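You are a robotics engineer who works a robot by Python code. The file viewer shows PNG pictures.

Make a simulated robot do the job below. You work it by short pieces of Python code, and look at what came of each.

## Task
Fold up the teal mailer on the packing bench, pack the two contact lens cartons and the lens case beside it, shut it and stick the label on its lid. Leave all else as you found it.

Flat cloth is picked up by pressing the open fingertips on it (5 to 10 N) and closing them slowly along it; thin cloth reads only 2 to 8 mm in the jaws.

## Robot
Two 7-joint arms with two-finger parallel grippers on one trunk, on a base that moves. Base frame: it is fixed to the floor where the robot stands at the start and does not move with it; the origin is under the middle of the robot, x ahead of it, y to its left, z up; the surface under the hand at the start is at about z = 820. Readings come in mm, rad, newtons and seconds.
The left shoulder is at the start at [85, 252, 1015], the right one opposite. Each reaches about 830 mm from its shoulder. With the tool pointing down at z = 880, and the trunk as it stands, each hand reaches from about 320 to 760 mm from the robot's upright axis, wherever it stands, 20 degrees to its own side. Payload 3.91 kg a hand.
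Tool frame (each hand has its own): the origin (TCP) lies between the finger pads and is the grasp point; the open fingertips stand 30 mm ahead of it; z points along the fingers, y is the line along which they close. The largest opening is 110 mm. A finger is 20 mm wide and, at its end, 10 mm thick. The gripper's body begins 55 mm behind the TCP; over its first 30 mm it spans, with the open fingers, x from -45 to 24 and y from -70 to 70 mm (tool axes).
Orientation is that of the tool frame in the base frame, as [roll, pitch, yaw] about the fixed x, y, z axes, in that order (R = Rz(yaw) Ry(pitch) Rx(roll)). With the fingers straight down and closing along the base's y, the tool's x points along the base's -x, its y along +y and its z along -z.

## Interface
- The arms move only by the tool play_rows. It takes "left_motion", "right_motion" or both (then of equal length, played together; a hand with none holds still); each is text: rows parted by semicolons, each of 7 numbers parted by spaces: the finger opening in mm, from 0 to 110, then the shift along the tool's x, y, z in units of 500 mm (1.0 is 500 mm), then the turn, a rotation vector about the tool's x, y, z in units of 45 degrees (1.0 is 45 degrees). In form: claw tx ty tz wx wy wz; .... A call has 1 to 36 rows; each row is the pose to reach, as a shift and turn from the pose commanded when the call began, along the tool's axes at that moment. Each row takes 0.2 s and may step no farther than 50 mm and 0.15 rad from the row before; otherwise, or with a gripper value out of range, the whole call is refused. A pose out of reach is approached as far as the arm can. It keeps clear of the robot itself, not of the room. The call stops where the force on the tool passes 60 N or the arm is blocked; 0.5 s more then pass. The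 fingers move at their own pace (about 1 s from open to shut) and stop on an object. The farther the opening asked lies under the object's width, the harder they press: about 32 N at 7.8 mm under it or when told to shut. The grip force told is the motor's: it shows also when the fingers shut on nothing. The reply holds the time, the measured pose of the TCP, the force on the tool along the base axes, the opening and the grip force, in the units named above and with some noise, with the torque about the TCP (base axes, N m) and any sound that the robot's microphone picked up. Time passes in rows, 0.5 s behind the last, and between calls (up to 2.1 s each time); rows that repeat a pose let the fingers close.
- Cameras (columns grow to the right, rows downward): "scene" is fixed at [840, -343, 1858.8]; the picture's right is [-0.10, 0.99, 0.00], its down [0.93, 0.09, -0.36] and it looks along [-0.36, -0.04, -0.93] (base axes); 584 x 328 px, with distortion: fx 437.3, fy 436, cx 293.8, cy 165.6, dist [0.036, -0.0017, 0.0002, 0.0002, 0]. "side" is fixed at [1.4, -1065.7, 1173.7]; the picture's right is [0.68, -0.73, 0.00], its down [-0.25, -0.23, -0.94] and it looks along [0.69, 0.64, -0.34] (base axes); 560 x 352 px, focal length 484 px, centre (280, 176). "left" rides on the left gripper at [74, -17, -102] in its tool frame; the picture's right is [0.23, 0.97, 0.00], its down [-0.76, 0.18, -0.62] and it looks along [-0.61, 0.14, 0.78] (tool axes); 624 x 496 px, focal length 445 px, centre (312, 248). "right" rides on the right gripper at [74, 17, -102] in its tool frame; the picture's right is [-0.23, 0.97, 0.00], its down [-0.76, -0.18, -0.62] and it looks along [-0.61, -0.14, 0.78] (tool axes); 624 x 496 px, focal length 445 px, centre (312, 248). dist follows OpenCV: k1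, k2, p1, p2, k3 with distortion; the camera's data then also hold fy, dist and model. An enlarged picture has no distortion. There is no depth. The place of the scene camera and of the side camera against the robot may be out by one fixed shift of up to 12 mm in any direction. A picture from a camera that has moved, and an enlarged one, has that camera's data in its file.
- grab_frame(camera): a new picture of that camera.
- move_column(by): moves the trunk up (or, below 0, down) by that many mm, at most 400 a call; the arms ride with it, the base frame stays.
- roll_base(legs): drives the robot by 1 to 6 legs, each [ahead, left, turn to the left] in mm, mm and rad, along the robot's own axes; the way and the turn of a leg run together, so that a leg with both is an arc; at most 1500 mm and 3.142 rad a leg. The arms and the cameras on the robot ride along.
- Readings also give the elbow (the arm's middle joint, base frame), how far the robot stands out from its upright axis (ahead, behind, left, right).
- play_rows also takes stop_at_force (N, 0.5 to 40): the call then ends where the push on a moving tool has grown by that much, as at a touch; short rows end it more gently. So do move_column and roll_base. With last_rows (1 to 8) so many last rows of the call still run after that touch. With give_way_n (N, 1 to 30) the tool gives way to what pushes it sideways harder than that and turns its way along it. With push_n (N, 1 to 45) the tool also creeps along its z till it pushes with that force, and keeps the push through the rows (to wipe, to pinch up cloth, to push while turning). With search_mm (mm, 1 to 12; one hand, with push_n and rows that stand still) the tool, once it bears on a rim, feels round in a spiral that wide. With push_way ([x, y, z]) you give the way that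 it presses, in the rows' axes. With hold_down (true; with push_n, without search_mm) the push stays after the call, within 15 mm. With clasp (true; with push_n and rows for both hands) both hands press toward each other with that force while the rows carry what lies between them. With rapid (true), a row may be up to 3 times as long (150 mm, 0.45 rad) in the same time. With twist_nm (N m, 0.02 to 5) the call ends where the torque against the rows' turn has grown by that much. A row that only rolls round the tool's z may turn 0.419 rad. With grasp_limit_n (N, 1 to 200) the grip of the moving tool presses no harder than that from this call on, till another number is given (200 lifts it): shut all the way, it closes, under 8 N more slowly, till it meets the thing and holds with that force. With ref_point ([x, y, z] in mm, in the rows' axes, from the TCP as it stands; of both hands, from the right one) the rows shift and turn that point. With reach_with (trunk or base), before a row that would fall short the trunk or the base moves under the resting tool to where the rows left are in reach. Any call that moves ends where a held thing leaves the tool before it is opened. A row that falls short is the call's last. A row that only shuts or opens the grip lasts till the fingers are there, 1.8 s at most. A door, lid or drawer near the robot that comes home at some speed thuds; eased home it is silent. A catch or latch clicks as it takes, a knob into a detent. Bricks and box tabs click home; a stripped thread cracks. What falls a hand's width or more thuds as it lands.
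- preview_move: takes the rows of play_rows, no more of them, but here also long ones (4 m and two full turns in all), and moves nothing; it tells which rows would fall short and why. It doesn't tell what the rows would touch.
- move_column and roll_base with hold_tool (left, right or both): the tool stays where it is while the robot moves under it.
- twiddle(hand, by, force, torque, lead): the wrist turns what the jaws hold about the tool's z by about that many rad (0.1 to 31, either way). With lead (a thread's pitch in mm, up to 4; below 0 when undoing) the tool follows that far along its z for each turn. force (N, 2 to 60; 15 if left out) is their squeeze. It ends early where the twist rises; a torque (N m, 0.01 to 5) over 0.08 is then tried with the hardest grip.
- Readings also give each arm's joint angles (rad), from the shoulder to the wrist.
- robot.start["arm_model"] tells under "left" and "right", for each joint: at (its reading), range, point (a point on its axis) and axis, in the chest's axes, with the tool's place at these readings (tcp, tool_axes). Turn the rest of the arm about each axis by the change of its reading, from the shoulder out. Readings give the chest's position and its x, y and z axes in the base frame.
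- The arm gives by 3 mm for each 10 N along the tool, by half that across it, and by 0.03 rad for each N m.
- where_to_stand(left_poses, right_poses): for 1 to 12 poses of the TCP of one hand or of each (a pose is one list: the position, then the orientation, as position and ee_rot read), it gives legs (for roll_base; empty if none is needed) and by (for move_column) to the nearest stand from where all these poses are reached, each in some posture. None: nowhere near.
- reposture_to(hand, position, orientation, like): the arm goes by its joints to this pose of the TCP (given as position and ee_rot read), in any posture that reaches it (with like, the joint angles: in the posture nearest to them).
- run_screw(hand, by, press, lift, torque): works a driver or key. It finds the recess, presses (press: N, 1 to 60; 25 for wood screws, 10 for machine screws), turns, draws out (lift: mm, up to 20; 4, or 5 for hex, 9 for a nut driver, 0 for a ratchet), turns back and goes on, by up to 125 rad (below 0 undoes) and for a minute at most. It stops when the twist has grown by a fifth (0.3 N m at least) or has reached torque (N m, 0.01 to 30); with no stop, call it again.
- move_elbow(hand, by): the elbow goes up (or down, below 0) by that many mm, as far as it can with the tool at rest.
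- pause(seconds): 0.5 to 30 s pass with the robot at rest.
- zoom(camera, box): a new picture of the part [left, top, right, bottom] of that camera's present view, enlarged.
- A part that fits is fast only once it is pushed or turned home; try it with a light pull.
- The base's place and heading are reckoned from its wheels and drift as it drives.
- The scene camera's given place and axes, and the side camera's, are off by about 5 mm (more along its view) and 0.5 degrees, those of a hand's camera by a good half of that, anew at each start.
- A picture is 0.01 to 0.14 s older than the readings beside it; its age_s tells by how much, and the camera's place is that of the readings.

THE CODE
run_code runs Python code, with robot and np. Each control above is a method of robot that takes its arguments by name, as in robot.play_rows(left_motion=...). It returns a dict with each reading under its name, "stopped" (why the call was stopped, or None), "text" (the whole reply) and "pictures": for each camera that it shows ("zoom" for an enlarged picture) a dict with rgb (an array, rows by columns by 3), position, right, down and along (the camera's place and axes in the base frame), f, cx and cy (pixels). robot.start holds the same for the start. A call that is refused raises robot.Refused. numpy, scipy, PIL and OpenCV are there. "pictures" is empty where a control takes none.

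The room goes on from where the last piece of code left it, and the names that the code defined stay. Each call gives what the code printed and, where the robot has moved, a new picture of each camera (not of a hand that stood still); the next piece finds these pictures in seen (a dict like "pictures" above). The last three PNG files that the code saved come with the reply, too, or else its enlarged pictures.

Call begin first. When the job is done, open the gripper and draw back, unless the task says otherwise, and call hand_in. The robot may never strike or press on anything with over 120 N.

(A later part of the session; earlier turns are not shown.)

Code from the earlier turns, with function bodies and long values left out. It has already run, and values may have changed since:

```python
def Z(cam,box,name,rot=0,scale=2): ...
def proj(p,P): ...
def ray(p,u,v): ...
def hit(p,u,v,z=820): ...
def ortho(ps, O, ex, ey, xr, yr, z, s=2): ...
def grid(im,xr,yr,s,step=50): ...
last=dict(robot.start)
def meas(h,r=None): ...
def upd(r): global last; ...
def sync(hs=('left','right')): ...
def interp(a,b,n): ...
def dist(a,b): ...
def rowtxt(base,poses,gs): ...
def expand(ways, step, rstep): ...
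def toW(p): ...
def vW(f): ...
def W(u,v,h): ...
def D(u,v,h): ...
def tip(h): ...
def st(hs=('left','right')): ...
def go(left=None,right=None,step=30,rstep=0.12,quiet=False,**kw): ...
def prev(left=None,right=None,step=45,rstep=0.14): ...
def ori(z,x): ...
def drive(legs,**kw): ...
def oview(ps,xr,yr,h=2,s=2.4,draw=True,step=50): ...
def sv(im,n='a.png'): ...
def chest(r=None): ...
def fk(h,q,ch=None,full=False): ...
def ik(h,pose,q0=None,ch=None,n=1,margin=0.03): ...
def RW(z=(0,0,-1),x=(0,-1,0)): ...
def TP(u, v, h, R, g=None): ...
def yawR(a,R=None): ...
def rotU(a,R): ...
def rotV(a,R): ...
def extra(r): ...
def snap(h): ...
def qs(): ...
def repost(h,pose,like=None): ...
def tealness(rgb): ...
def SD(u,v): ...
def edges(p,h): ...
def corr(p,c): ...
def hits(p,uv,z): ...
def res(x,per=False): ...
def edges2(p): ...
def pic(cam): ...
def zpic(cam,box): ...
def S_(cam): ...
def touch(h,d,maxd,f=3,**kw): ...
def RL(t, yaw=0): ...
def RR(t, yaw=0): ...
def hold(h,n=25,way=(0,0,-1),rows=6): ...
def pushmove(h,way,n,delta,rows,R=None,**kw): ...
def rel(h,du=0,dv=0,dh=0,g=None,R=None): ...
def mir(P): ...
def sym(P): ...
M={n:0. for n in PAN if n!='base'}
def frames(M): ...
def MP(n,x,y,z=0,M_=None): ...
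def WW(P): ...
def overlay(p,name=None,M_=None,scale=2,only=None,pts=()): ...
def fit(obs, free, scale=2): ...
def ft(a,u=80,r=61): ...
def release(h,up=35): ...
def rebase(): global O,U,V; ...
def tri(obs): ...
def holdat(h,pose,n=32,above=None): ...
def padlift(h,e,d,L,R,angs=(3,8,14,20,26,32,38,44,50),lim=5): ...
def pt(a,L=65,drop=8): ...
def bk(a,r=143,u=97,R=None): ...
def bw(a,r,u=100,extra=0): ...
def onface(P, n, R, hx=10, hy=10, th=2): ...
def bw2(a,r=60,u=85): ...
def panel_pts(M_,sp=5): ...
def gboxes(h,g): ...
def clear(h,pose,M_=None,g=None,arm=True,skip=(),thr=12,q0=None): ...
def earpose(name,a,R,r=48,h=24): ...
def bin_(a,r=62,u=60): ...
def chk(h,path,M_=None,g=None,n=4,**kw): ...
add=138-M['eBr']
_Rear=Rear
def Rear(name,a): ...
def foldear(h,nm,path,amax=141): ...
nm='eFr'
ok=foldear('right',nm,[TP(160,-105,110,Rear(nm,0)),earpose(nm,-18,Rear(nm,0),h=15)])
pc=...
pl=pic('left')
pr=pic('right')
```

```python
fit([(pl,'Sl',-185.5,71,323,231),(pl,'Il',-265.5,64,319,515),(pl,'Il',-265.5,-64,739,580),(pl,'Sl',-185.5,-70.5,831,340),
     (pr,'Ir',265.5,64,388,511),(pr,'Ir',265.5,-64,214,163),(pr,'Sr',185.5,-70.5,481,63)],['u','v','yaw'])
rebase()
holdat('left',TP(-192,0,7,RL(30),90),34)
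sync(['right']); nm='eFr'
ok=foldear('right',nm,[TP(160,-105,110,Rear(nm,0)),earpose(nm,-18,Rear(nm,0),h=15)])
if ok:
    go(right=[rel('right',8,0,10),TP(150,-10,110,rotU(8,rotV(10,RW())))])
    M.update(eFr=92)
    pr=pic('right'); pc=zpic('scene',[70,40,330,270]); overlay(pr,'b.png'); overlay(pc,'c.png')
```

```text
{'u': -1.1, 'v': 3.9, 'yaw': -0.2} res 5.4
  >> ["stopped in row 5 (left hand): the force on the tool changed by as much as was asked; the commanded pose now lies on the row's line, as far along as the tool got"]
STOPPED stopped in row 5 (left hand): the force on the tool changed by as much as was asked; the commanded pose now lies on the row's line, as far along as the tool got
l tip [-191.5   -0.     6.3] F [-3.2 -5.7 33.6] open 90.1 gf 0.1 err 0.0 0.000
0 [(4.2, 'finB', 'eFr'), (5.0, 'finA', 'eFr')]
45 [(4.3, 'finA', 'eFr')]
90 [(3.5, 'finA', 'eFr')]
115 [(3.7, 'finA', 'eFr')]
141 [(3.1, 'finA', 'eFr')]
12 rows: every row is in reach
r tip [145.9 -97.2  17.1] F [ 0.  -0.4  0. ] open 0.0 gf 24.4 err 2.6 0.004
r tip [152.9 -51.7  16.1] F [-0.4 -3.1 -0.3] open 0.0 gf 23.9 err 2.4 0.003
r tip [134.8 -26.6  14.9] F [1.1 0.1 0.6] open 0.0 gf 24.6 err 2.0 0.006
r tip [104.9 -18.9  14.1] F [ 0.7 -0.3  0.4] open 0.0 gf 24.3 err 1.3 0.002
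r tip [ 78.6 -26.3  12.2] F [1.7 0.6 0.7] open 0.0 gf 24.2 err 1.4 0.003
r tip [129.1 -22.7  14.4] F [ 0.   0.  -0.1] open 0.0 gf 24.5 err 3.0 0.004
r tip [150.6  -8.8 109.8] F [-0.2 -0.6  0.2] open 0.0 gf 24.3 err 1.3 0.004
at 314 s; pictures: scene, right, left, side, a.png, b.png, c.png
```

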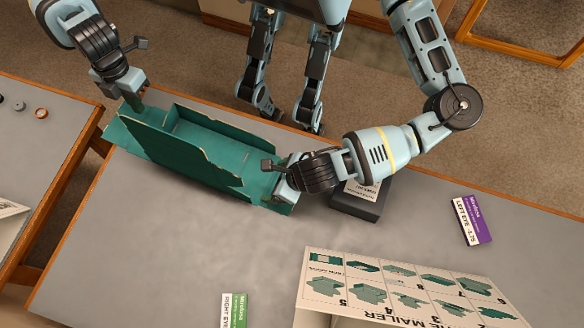

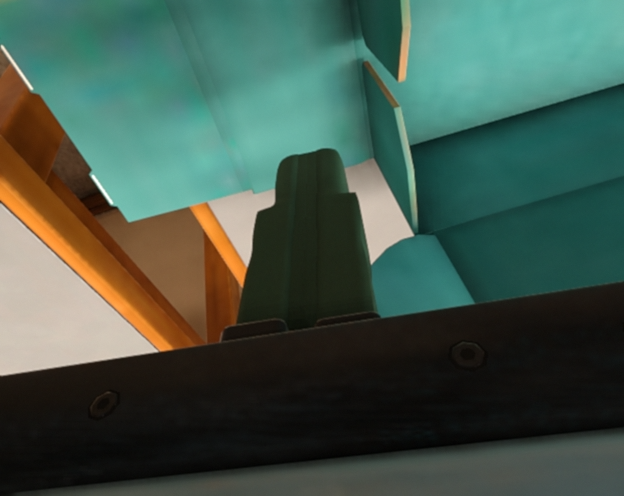

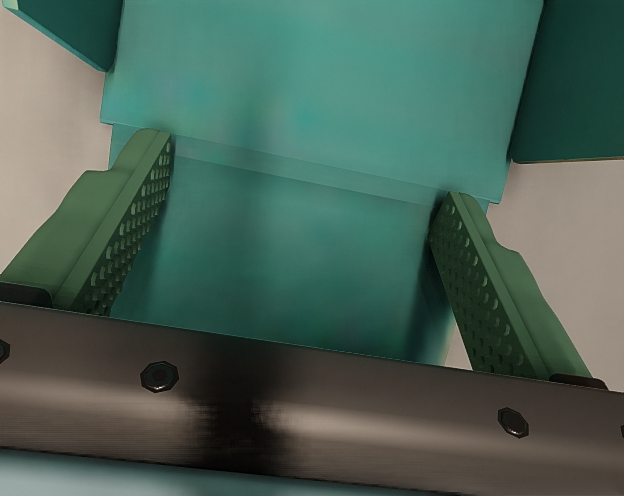

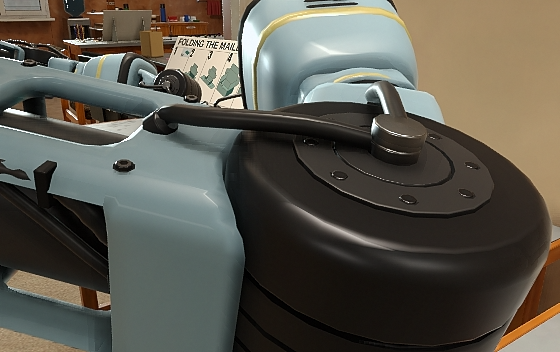

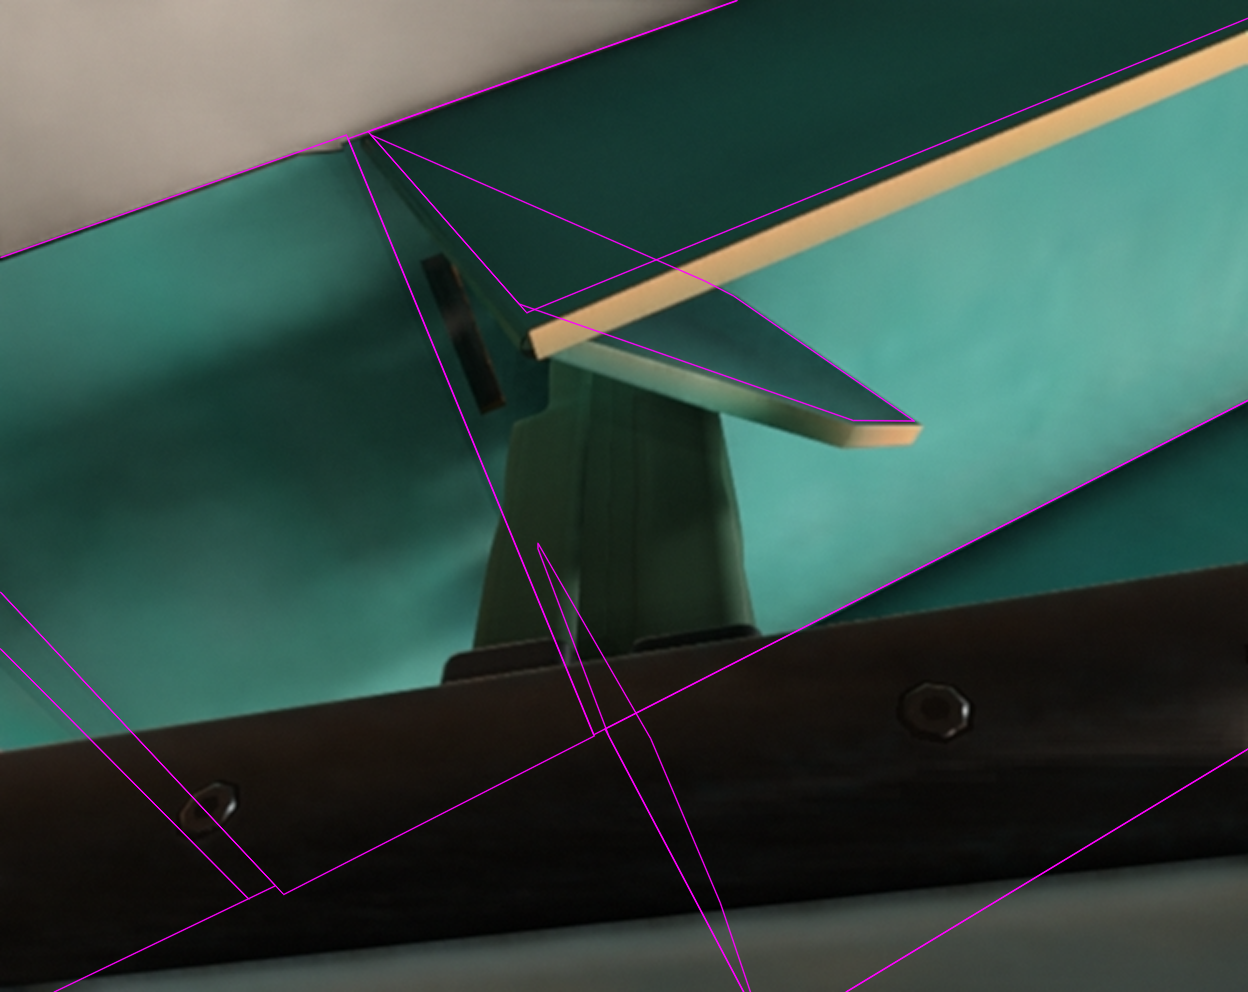

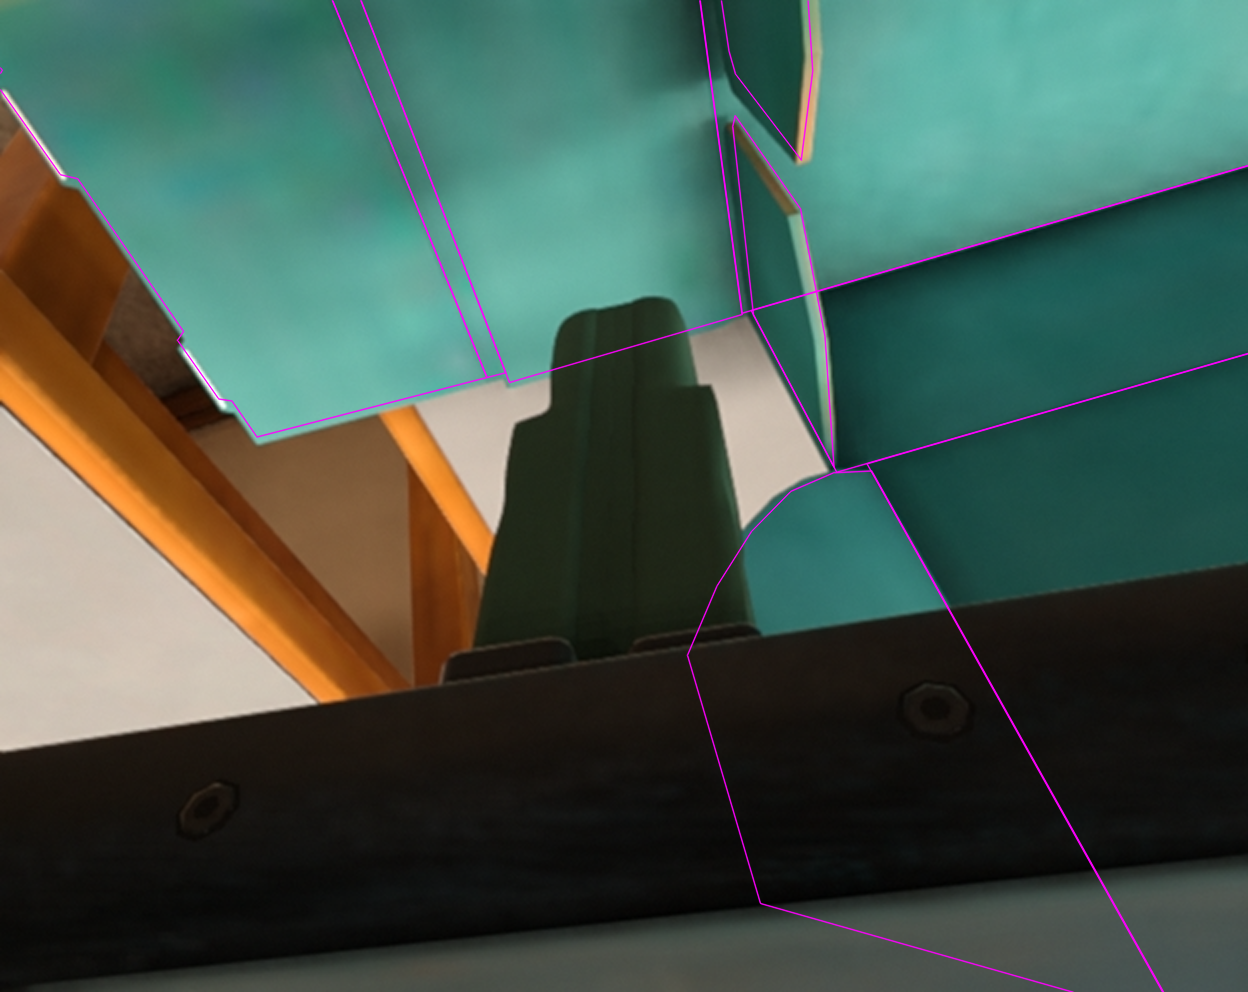

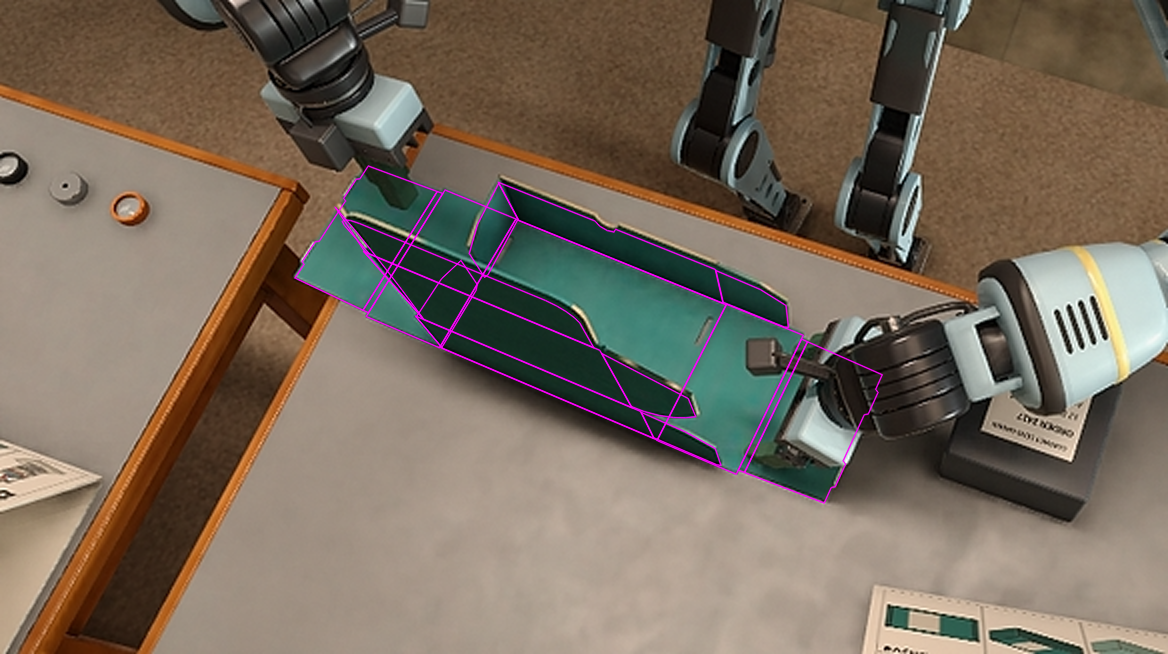

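```python
hp=TP(165,-12,7,RR(35),76)
chk('right',[TP(200,-12,100,RR(35),76),hp],skip=[('tip','Sr'),('tip','spr'),('tip','Ir')])
go(right=TP(200,-12,100,RR(35),76))
holdat('right',hp,34)
release('left',50)
go(left=[TP(-215,0,100,rotV(-25,RW()),0)]); sync(['left'])
nm='eBl'
ok=foldear('left',nm,[TP(-215,105,90,Rear(nm,0)),TP(-175,105,25,Rear(nm,0)),earpose(nm,-18,Rear(nm,0),h=15)],amax=143)
if ok:
    go(left=[rel('left',-8,-3,10),TP(-145,-5,110,rotU(8,rotV(-10,RW())))])
    M.update(eBl=92)
    pl=pic('left'); overlay(pl,'b.png')
```

```text
seg 0 [(9.9, 'finA', 'dr')]
r tip [200.7 -10.2 100.6] F [-0.2  0.4  0.2] open 75.8 gf 0.2 err 2.1 0.004
  >> ["stopped in row 4 (right hand): the force on the tool changed by as much as was asked; the commanded pose now lies on the row's line, as far along as the tool got"]
STOPPED stopped in row 4 (right hand): the force on the tool changed by as much as was asked; the commanded pose now lies on the row's line, as far along as the tool got
r tip [165.3 -10.8   7.8] F [ 3.8 -7.1 34.9] open 75.5 gf 0.8 err 0.0 0.000
l tip [-191.3    1.    38.6] F [-0.  -0.3 -0.3] open 90.0 gf 0.1 err 0.0 0.000
l tip [-215.5   -1.3   98.8] F [-0.4  0.1  1.1] open 0.0 gf 24.7 err 1.8 0.009
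 seg 2 [(8.0, 'body', 'dl')]
0 [(-1.8, 'finB', 'eBl'), (-0.6, 'finA', 'eBl'), (5.7, 'tipA', 'Sl')]
45 [(5.3, 'tipA', 'Sl')]
90 [(4.7, 'tipA', 'Sl')]
15 rows: every row is in reach
l tip [-146.6  100.4   15.1] F [-0.4 -0.6 -0.3] open 0.0 gf 25.3 err 2.7 0.005
l tip [-152.5   55.    15.5] F [-0.3  1.  -0.1] open 0.0 gf 24.9 err 1.8 0.003
l tip [-133.4   29.5   16.6] F [-0.7  1.7  0.6] open 0.0 gf 25.4 err 2.2 0.004
l tip [-105.4   22.4   16.8] F [-1.6  0.8 -0.4] open 0.0 gf 25.1 err 3.8 0.011
l tip [-76.9  27.8  13.6] F [-4.6 -0.3  1.7] open 0.0 gf 25.1 err 2.6 0.010
l tip [-128.5   25.2   14.9] F [ 0.1 -0.3  0.6] open 0.0 gf 25.1 err 0.9 0.006
l tip [-145.7   -3.7  111.4] F [1.  0.  0.1] open 0.0 gf 25.4 err 1.9 0.006
at 339 s; pictures: scene, right, left, side, a.png, b.png
```

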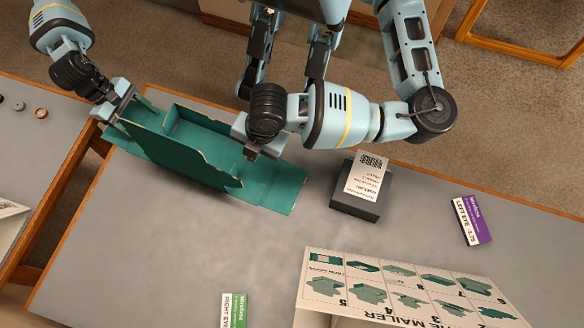

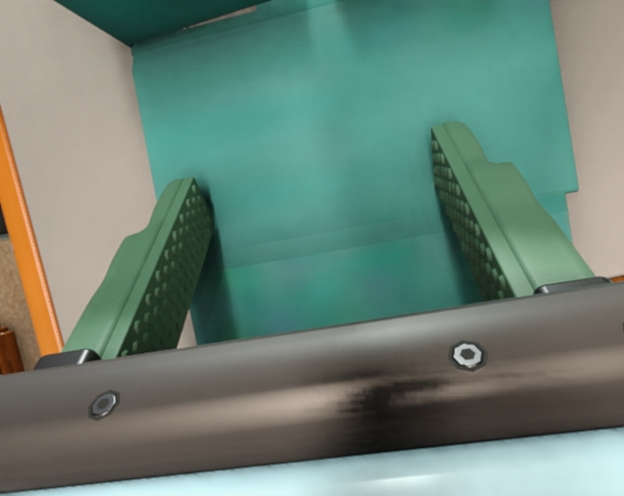

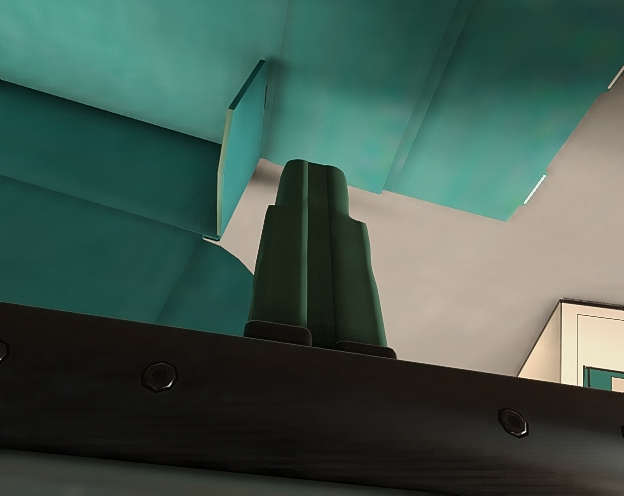

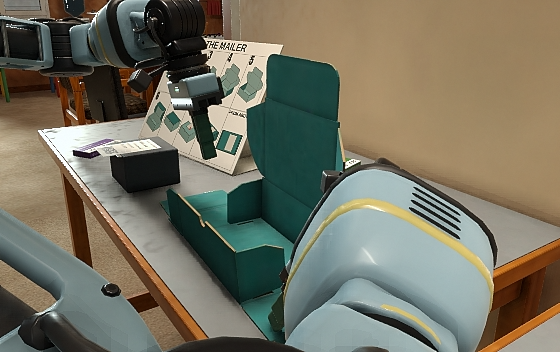

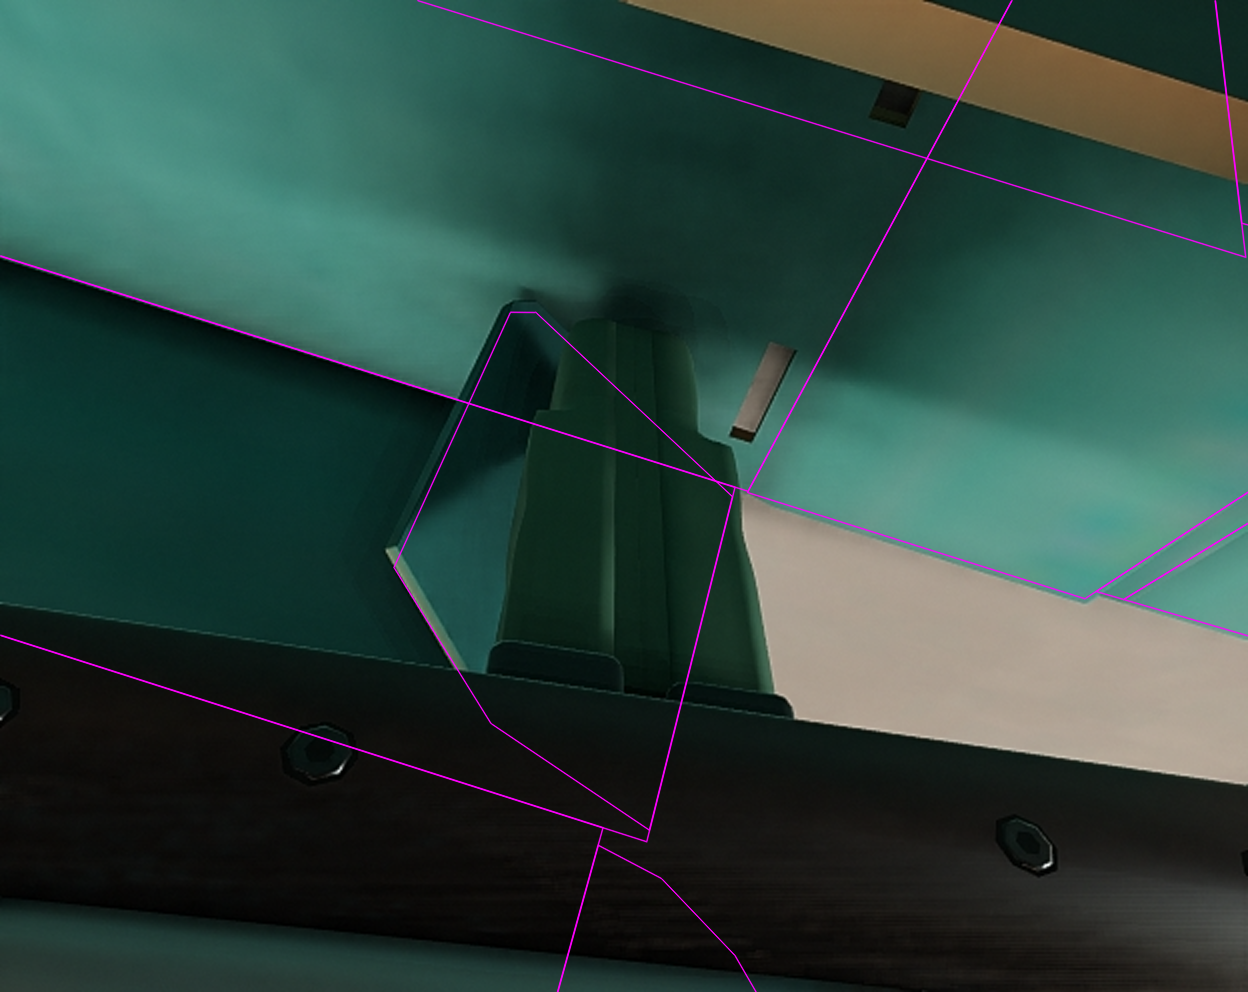

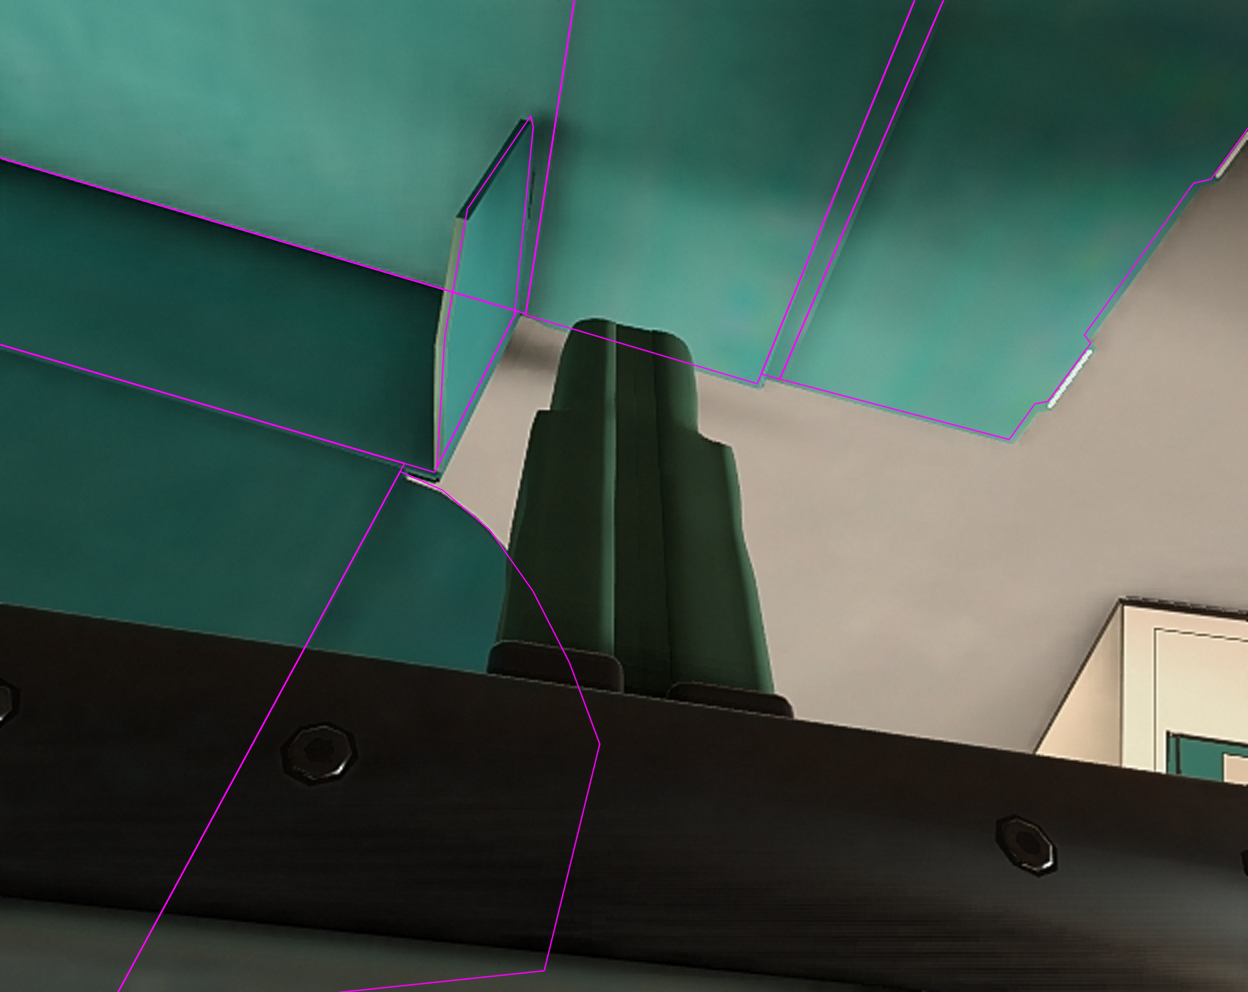

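```python
M.update(eBl=93,B=89)
sync(['left']); nm='eFl'
ok=foldear('left',nm,[TP(-160,-105,110,Rear(nm,0)),earpose(nm,-18,Rear(nm,0),h=15)],amax=141)
if ok:
    go(left=[rel('left',-8,0,10),TP(-150,-40,120,rotV(-10,RW()))])
    M.update(eFl=92)
    pl=pic('left'); overlay(pl,'b.png'); overlay(zpic('side',[140,120,330,320]),'c.png')
```

```text
0 [(4.2, 'finA', 'eFl'), (5.0, 'finB', 'eFl')]
45 [(4.3, 'finB', 'eFl')]
90 [(3.5, 'finB', 'eFl')]
115 [(3.7, 'finB', 'eFl')]
141 [(3.3, 'finB', 'eFl')]
12 rows: every row is in reach
l tip [-145.9  -97.9   17.1] F [-0.3  0.1 -0.1] open 0.0 gf 24.7 err 2.2 0.003
l tip [-152.4  -55.8   16.3] F [ 0.1 -1.3 -0.4] open 0.0 gf 25.2 err 2.4 0.008
l tip [-132.2  -28.7   15.4] F [-0.1 -0.6  0. ] open 0.0 gf 25.3 err 1.6 0.003
l tip [-102.3  -19.4   14.8] F [-1.3 -0.7  0.2] open 0.0 gf 25.3 err 1.7 0.006
l tip [-78.7 -27.7  11.2] F [-2.9  1.4  0.9] open 0.0 gf 25.3 err 1.0 0.005
l tip [-126.4  -27.2   14.1] F [-0.5 -0.8 -0.1] open 0.0 gf 24.8 err 2.5 0.005
l tip [-149.5  -40.3  119.9] F [-0.3  0.  -0.5] open 0.0 gf 24.6 err 0.4 0.006
at 351 s; pictures: scene, left, side, a.png, b.png, c.png
```

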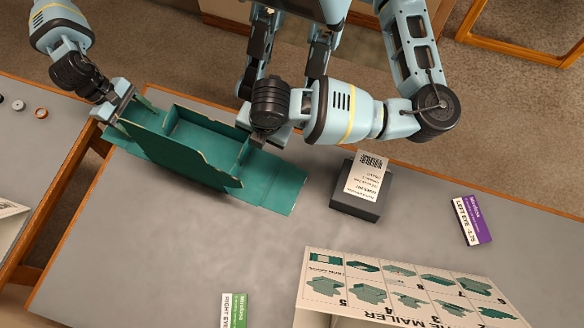

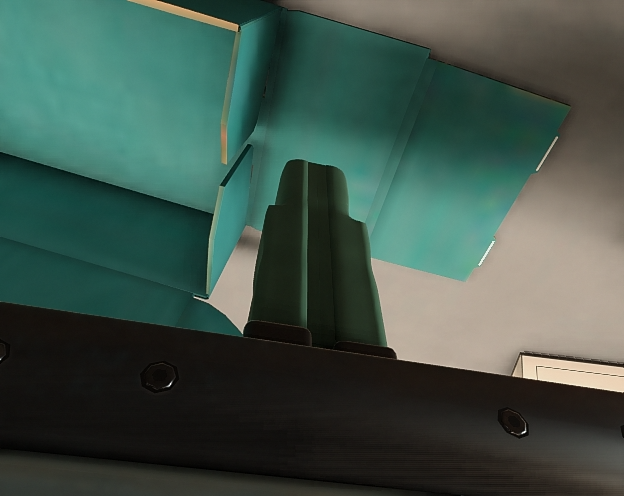

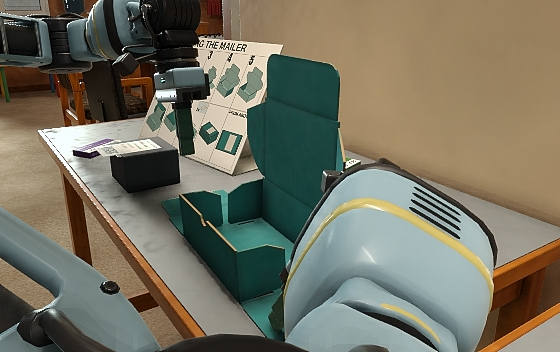

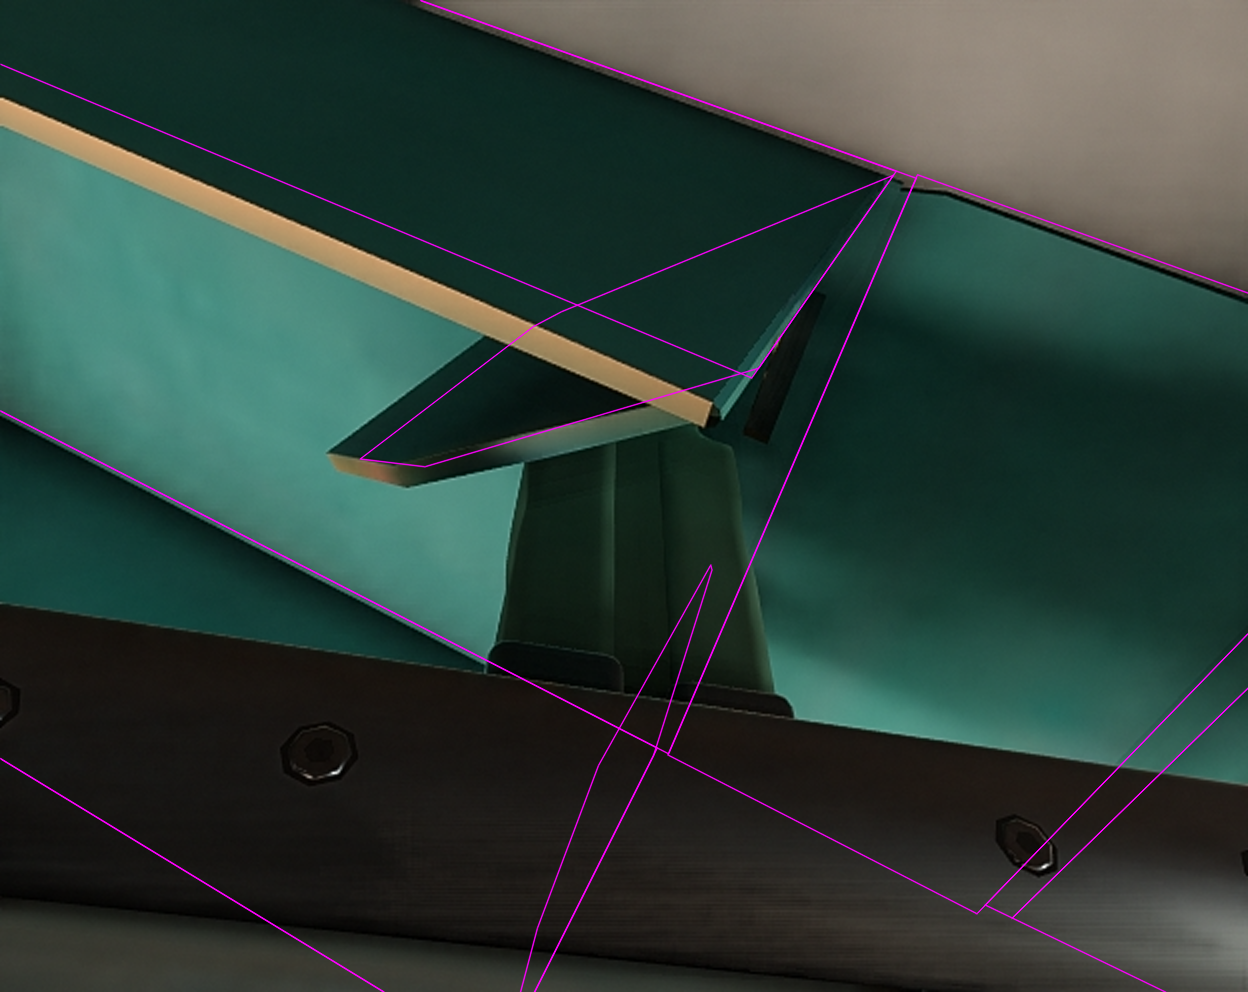

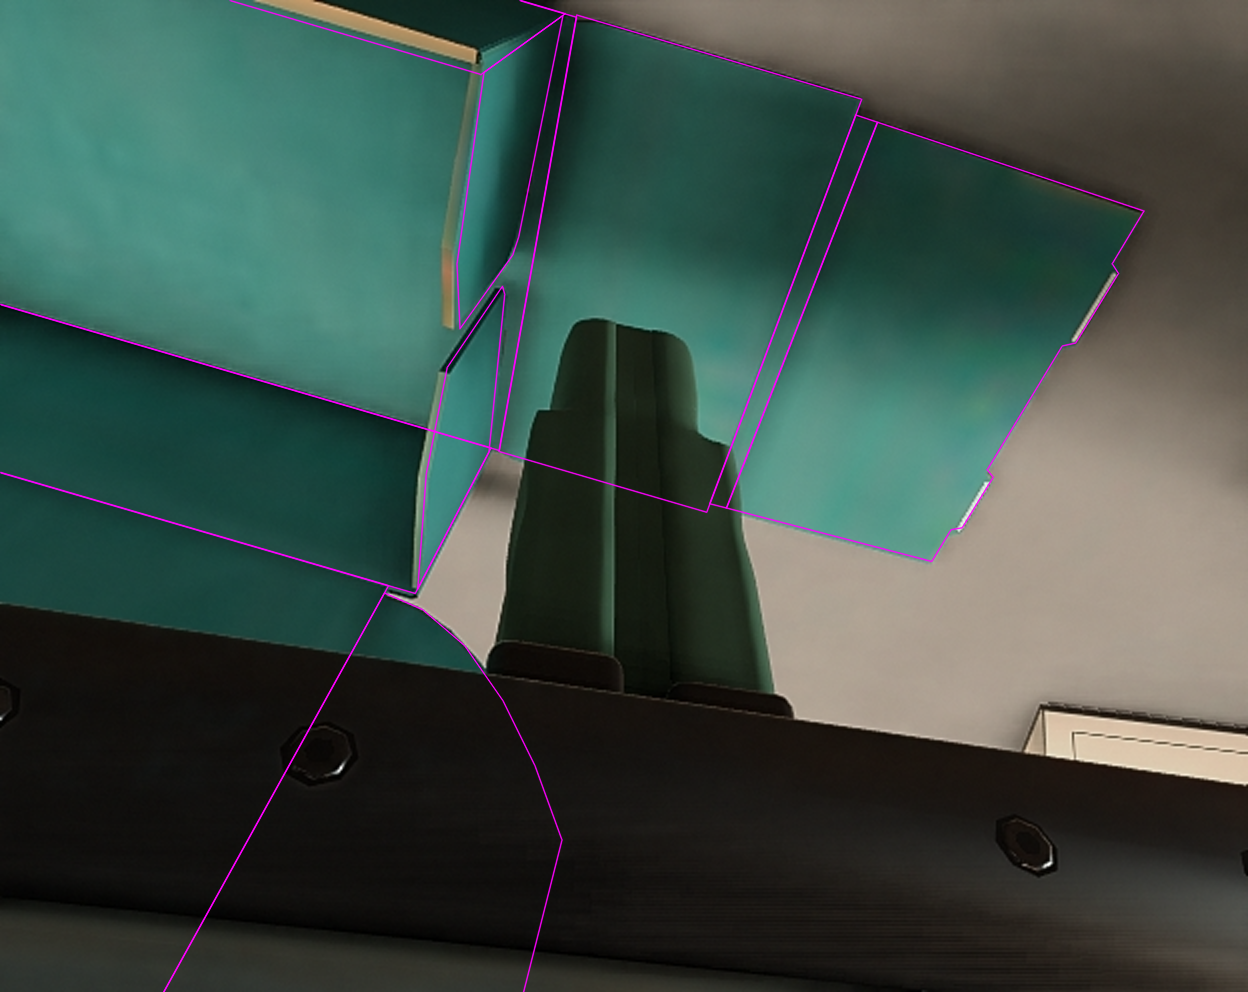

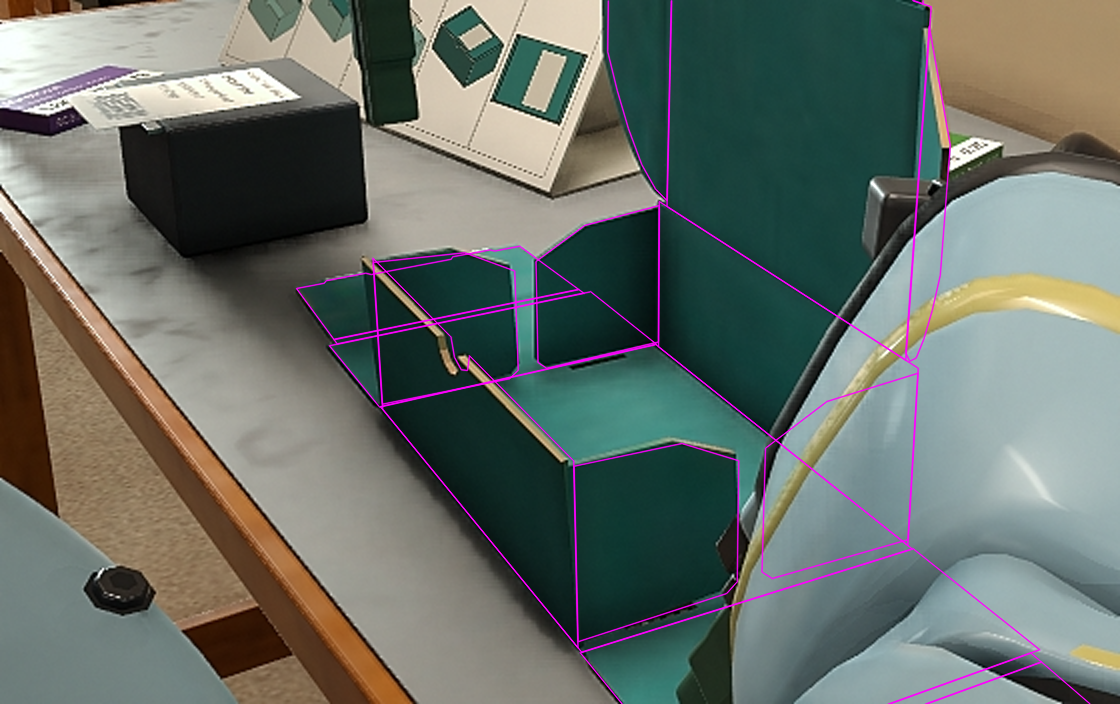

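```python
M.update(eFl=95,F=88.5,B=89,lid=-1.5,dr=28)
hp=TP(-55,-18,2,RW(),36)
chk('left',[TP(-55,-18,110,RW(),36),hp],skip=[('tip','base')])
go(left=TP(-55,-18,110,RW(),36))
holdat('left',hp,32)
release('right',50)
go(right=[TP(215,-30,90,RR(40),40)])
def pinchflap(n,a,tilt=35,d=50,y=226,M_=None):
    m=dict(M_ or M); m[n]=a; R,t=frames(m)[n]; s=1 if n[-1]=='r' else -1
    P=MP(n,s*(97.5+d),y,-1,m); out=R@np.array([s,0,0.]); up=R@np.array([0,1.,0]); tl=np.radians(tilt)
    z=-out*np.cos(tl)-up*np.sin(tl); x=-out*np.sin(tl)+up*np.cos(tl)
    return (W(*P),RW(z,x))
p0=pinchflap('dr',28); pre=(p0[0]-60*p0[1][:,2],p0[1])
chk('right',[pre,p0],g=40,thr=10)
prev(right=[pre,p0]+[pinchflap('dr',a) for a in(15,0,-10,-22)])
go(right=pre)
overlay(pic('right'),'a.png')
```

```text
l tip [-52.5 -17.1 110.1] F [0.5 0.2 0.4] open 36.3 gf 0.0 err 2.7 0.001
  >> ["stopped in row 5 (left hand): the force on the tool changed by as much as was asked; the commanded pose now lies on the row's line, as far along as the tool got"]
STOPPED stopped in row 5 (left hand): the force on the tool changed by as much as was asked; the commanded pose now lies on the row's line, as far along as the tool got
l tip [-55.9 -17.5   1.9] F [-6.1 -3.5 32.6] open 36.0 gf 0.8 err 0.0 0.000
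r tip [163.  -10.6  39.5] F [-0.8  0.7  0.7] open 75.5 gf 0.0 err 0.0 0.000
r tip [216.3 -30.6  91.4] F [-0.9 -0.1  0.6] open 40.6 gf 0.1 err 2.0 0.005
14 rows: every row is in reach
r tip [164.1  40.9 177.1] F [-0.  -0.3  0.6] open 40.6 gf 0.1 err 2.2 0.005
at 363 s; pictures: scene, right, left, side, a.png
```

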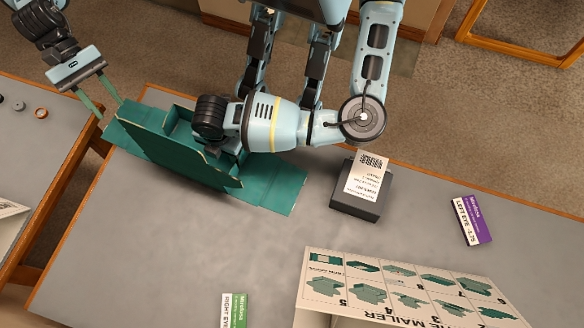

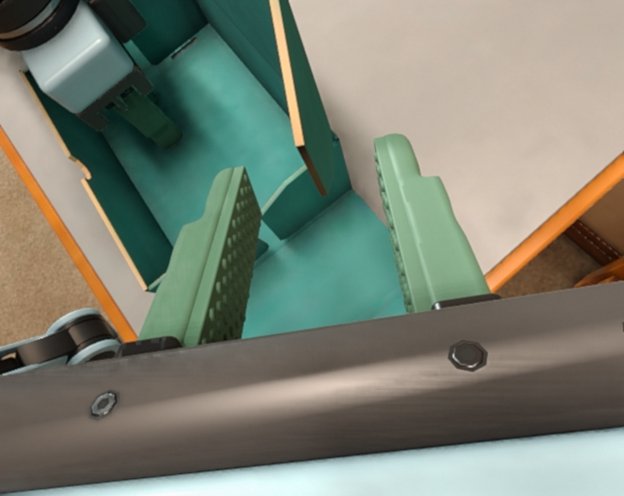

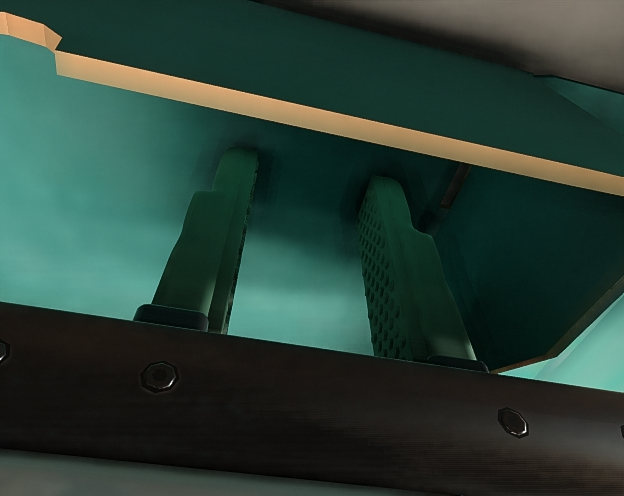

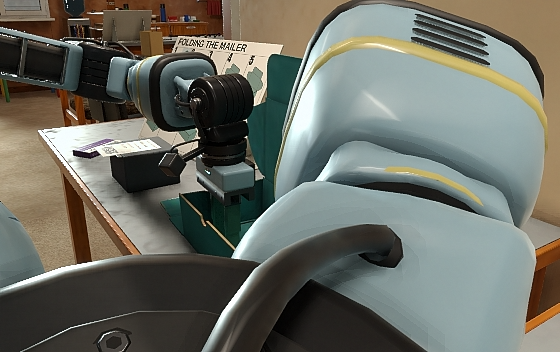

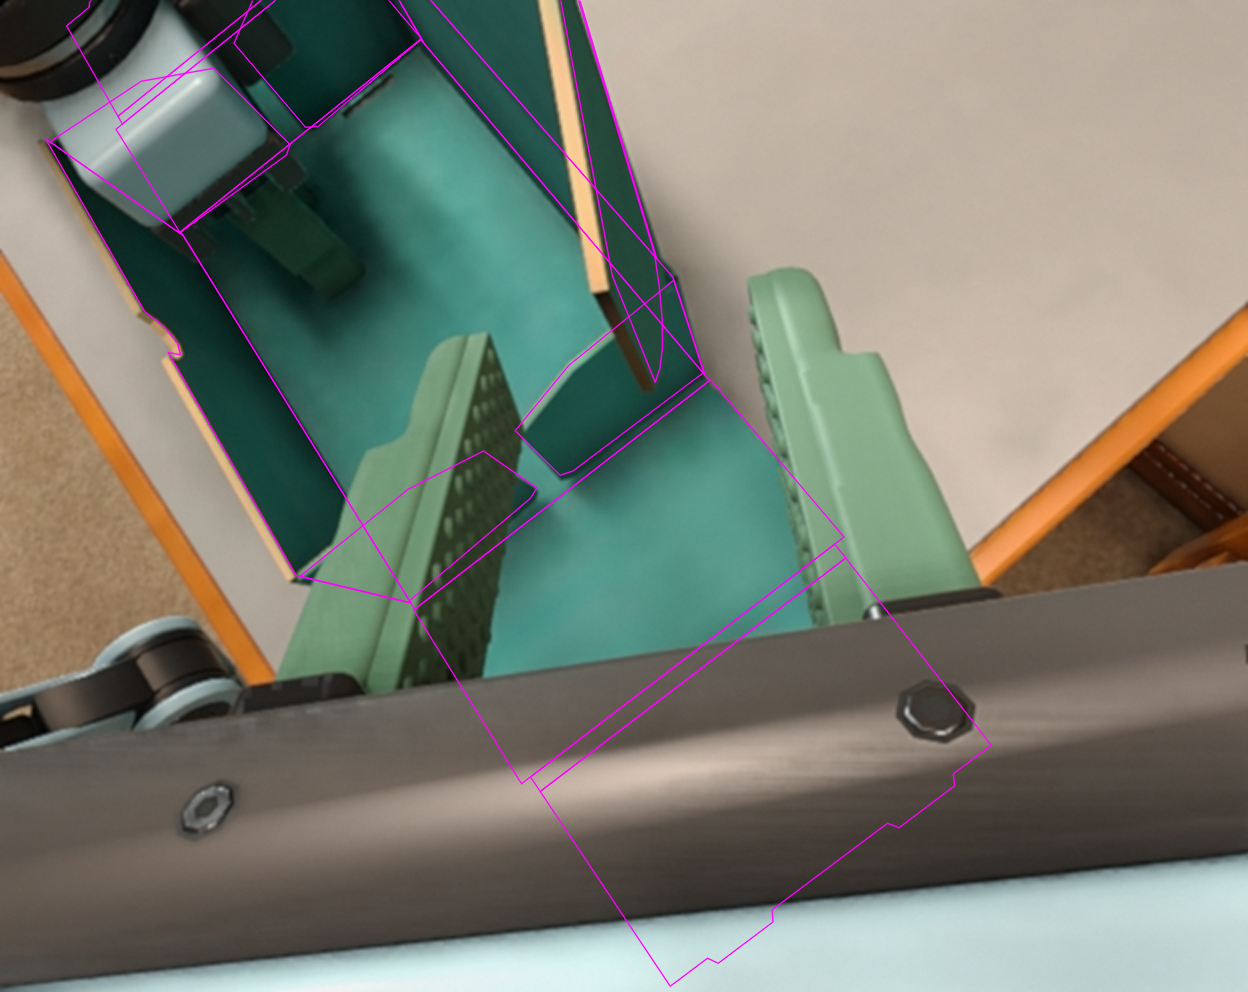

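```python
go(right=p0,step=15)
go(right=[p0+(3,)]*2)
for seg in([20,10,0],[-8,-15,-22]):
    r=go(right=[pinchflap('dr',a) for a in seg],step=10)
    print(last['right_ft_torque'])
    if np.linalg.norm(last['right_force'])>8: break
overlay(pic('right'),'a.png',dict(M,dr=-20))
go(right=[pinchflap('dr',a) for a in (-10,0,3)],step=10)
p1=pinchflap('dr',3)
go(right=[p1+(40,)]*2+[(p1[0]-65*p1[1][:,2],p1[1])],step=15)
M['dr']=4
pr=pic('right'); overlay(pr,'b.png'); overlay(zpic('scene',[70,40,330,270]),'c.png')
```

```text
r tip [120.7  62.2 142.5] F [-0.1 -0.7  0. ] open 40.6 gf 0.0 err 2.9 0.008
r tip [120.7  63.  141. ] F [-0.3  0.   0.9] open 3.4 gf 1.0 err 1.5 0.004
r tip [124.   74.8 139. ] F [0.4 0.  1.6] open 3.6 gf 1.6 err 2.2 0.009
[-0.01, -0.03, -0.07]
r tip [121.5  83.1 139.6] F [1.7 1.2 0. ] open 3.7 gf 1.7 err 2.3 0.007
[0.02, -0.04, -0.1]
r tip [122.6  73.5 141.3] F [-1.3 -0.5 -0.3] open 3.0 gf 0.1 err 1.9 0.004
r tip [177.6  72.6 177.8] F [0.  0.5 0.3] open 40.0 gf 0.0 err 2.5 0.006
at 373 s; pictures: scene, right, side, a.png, b.png, c.png
```

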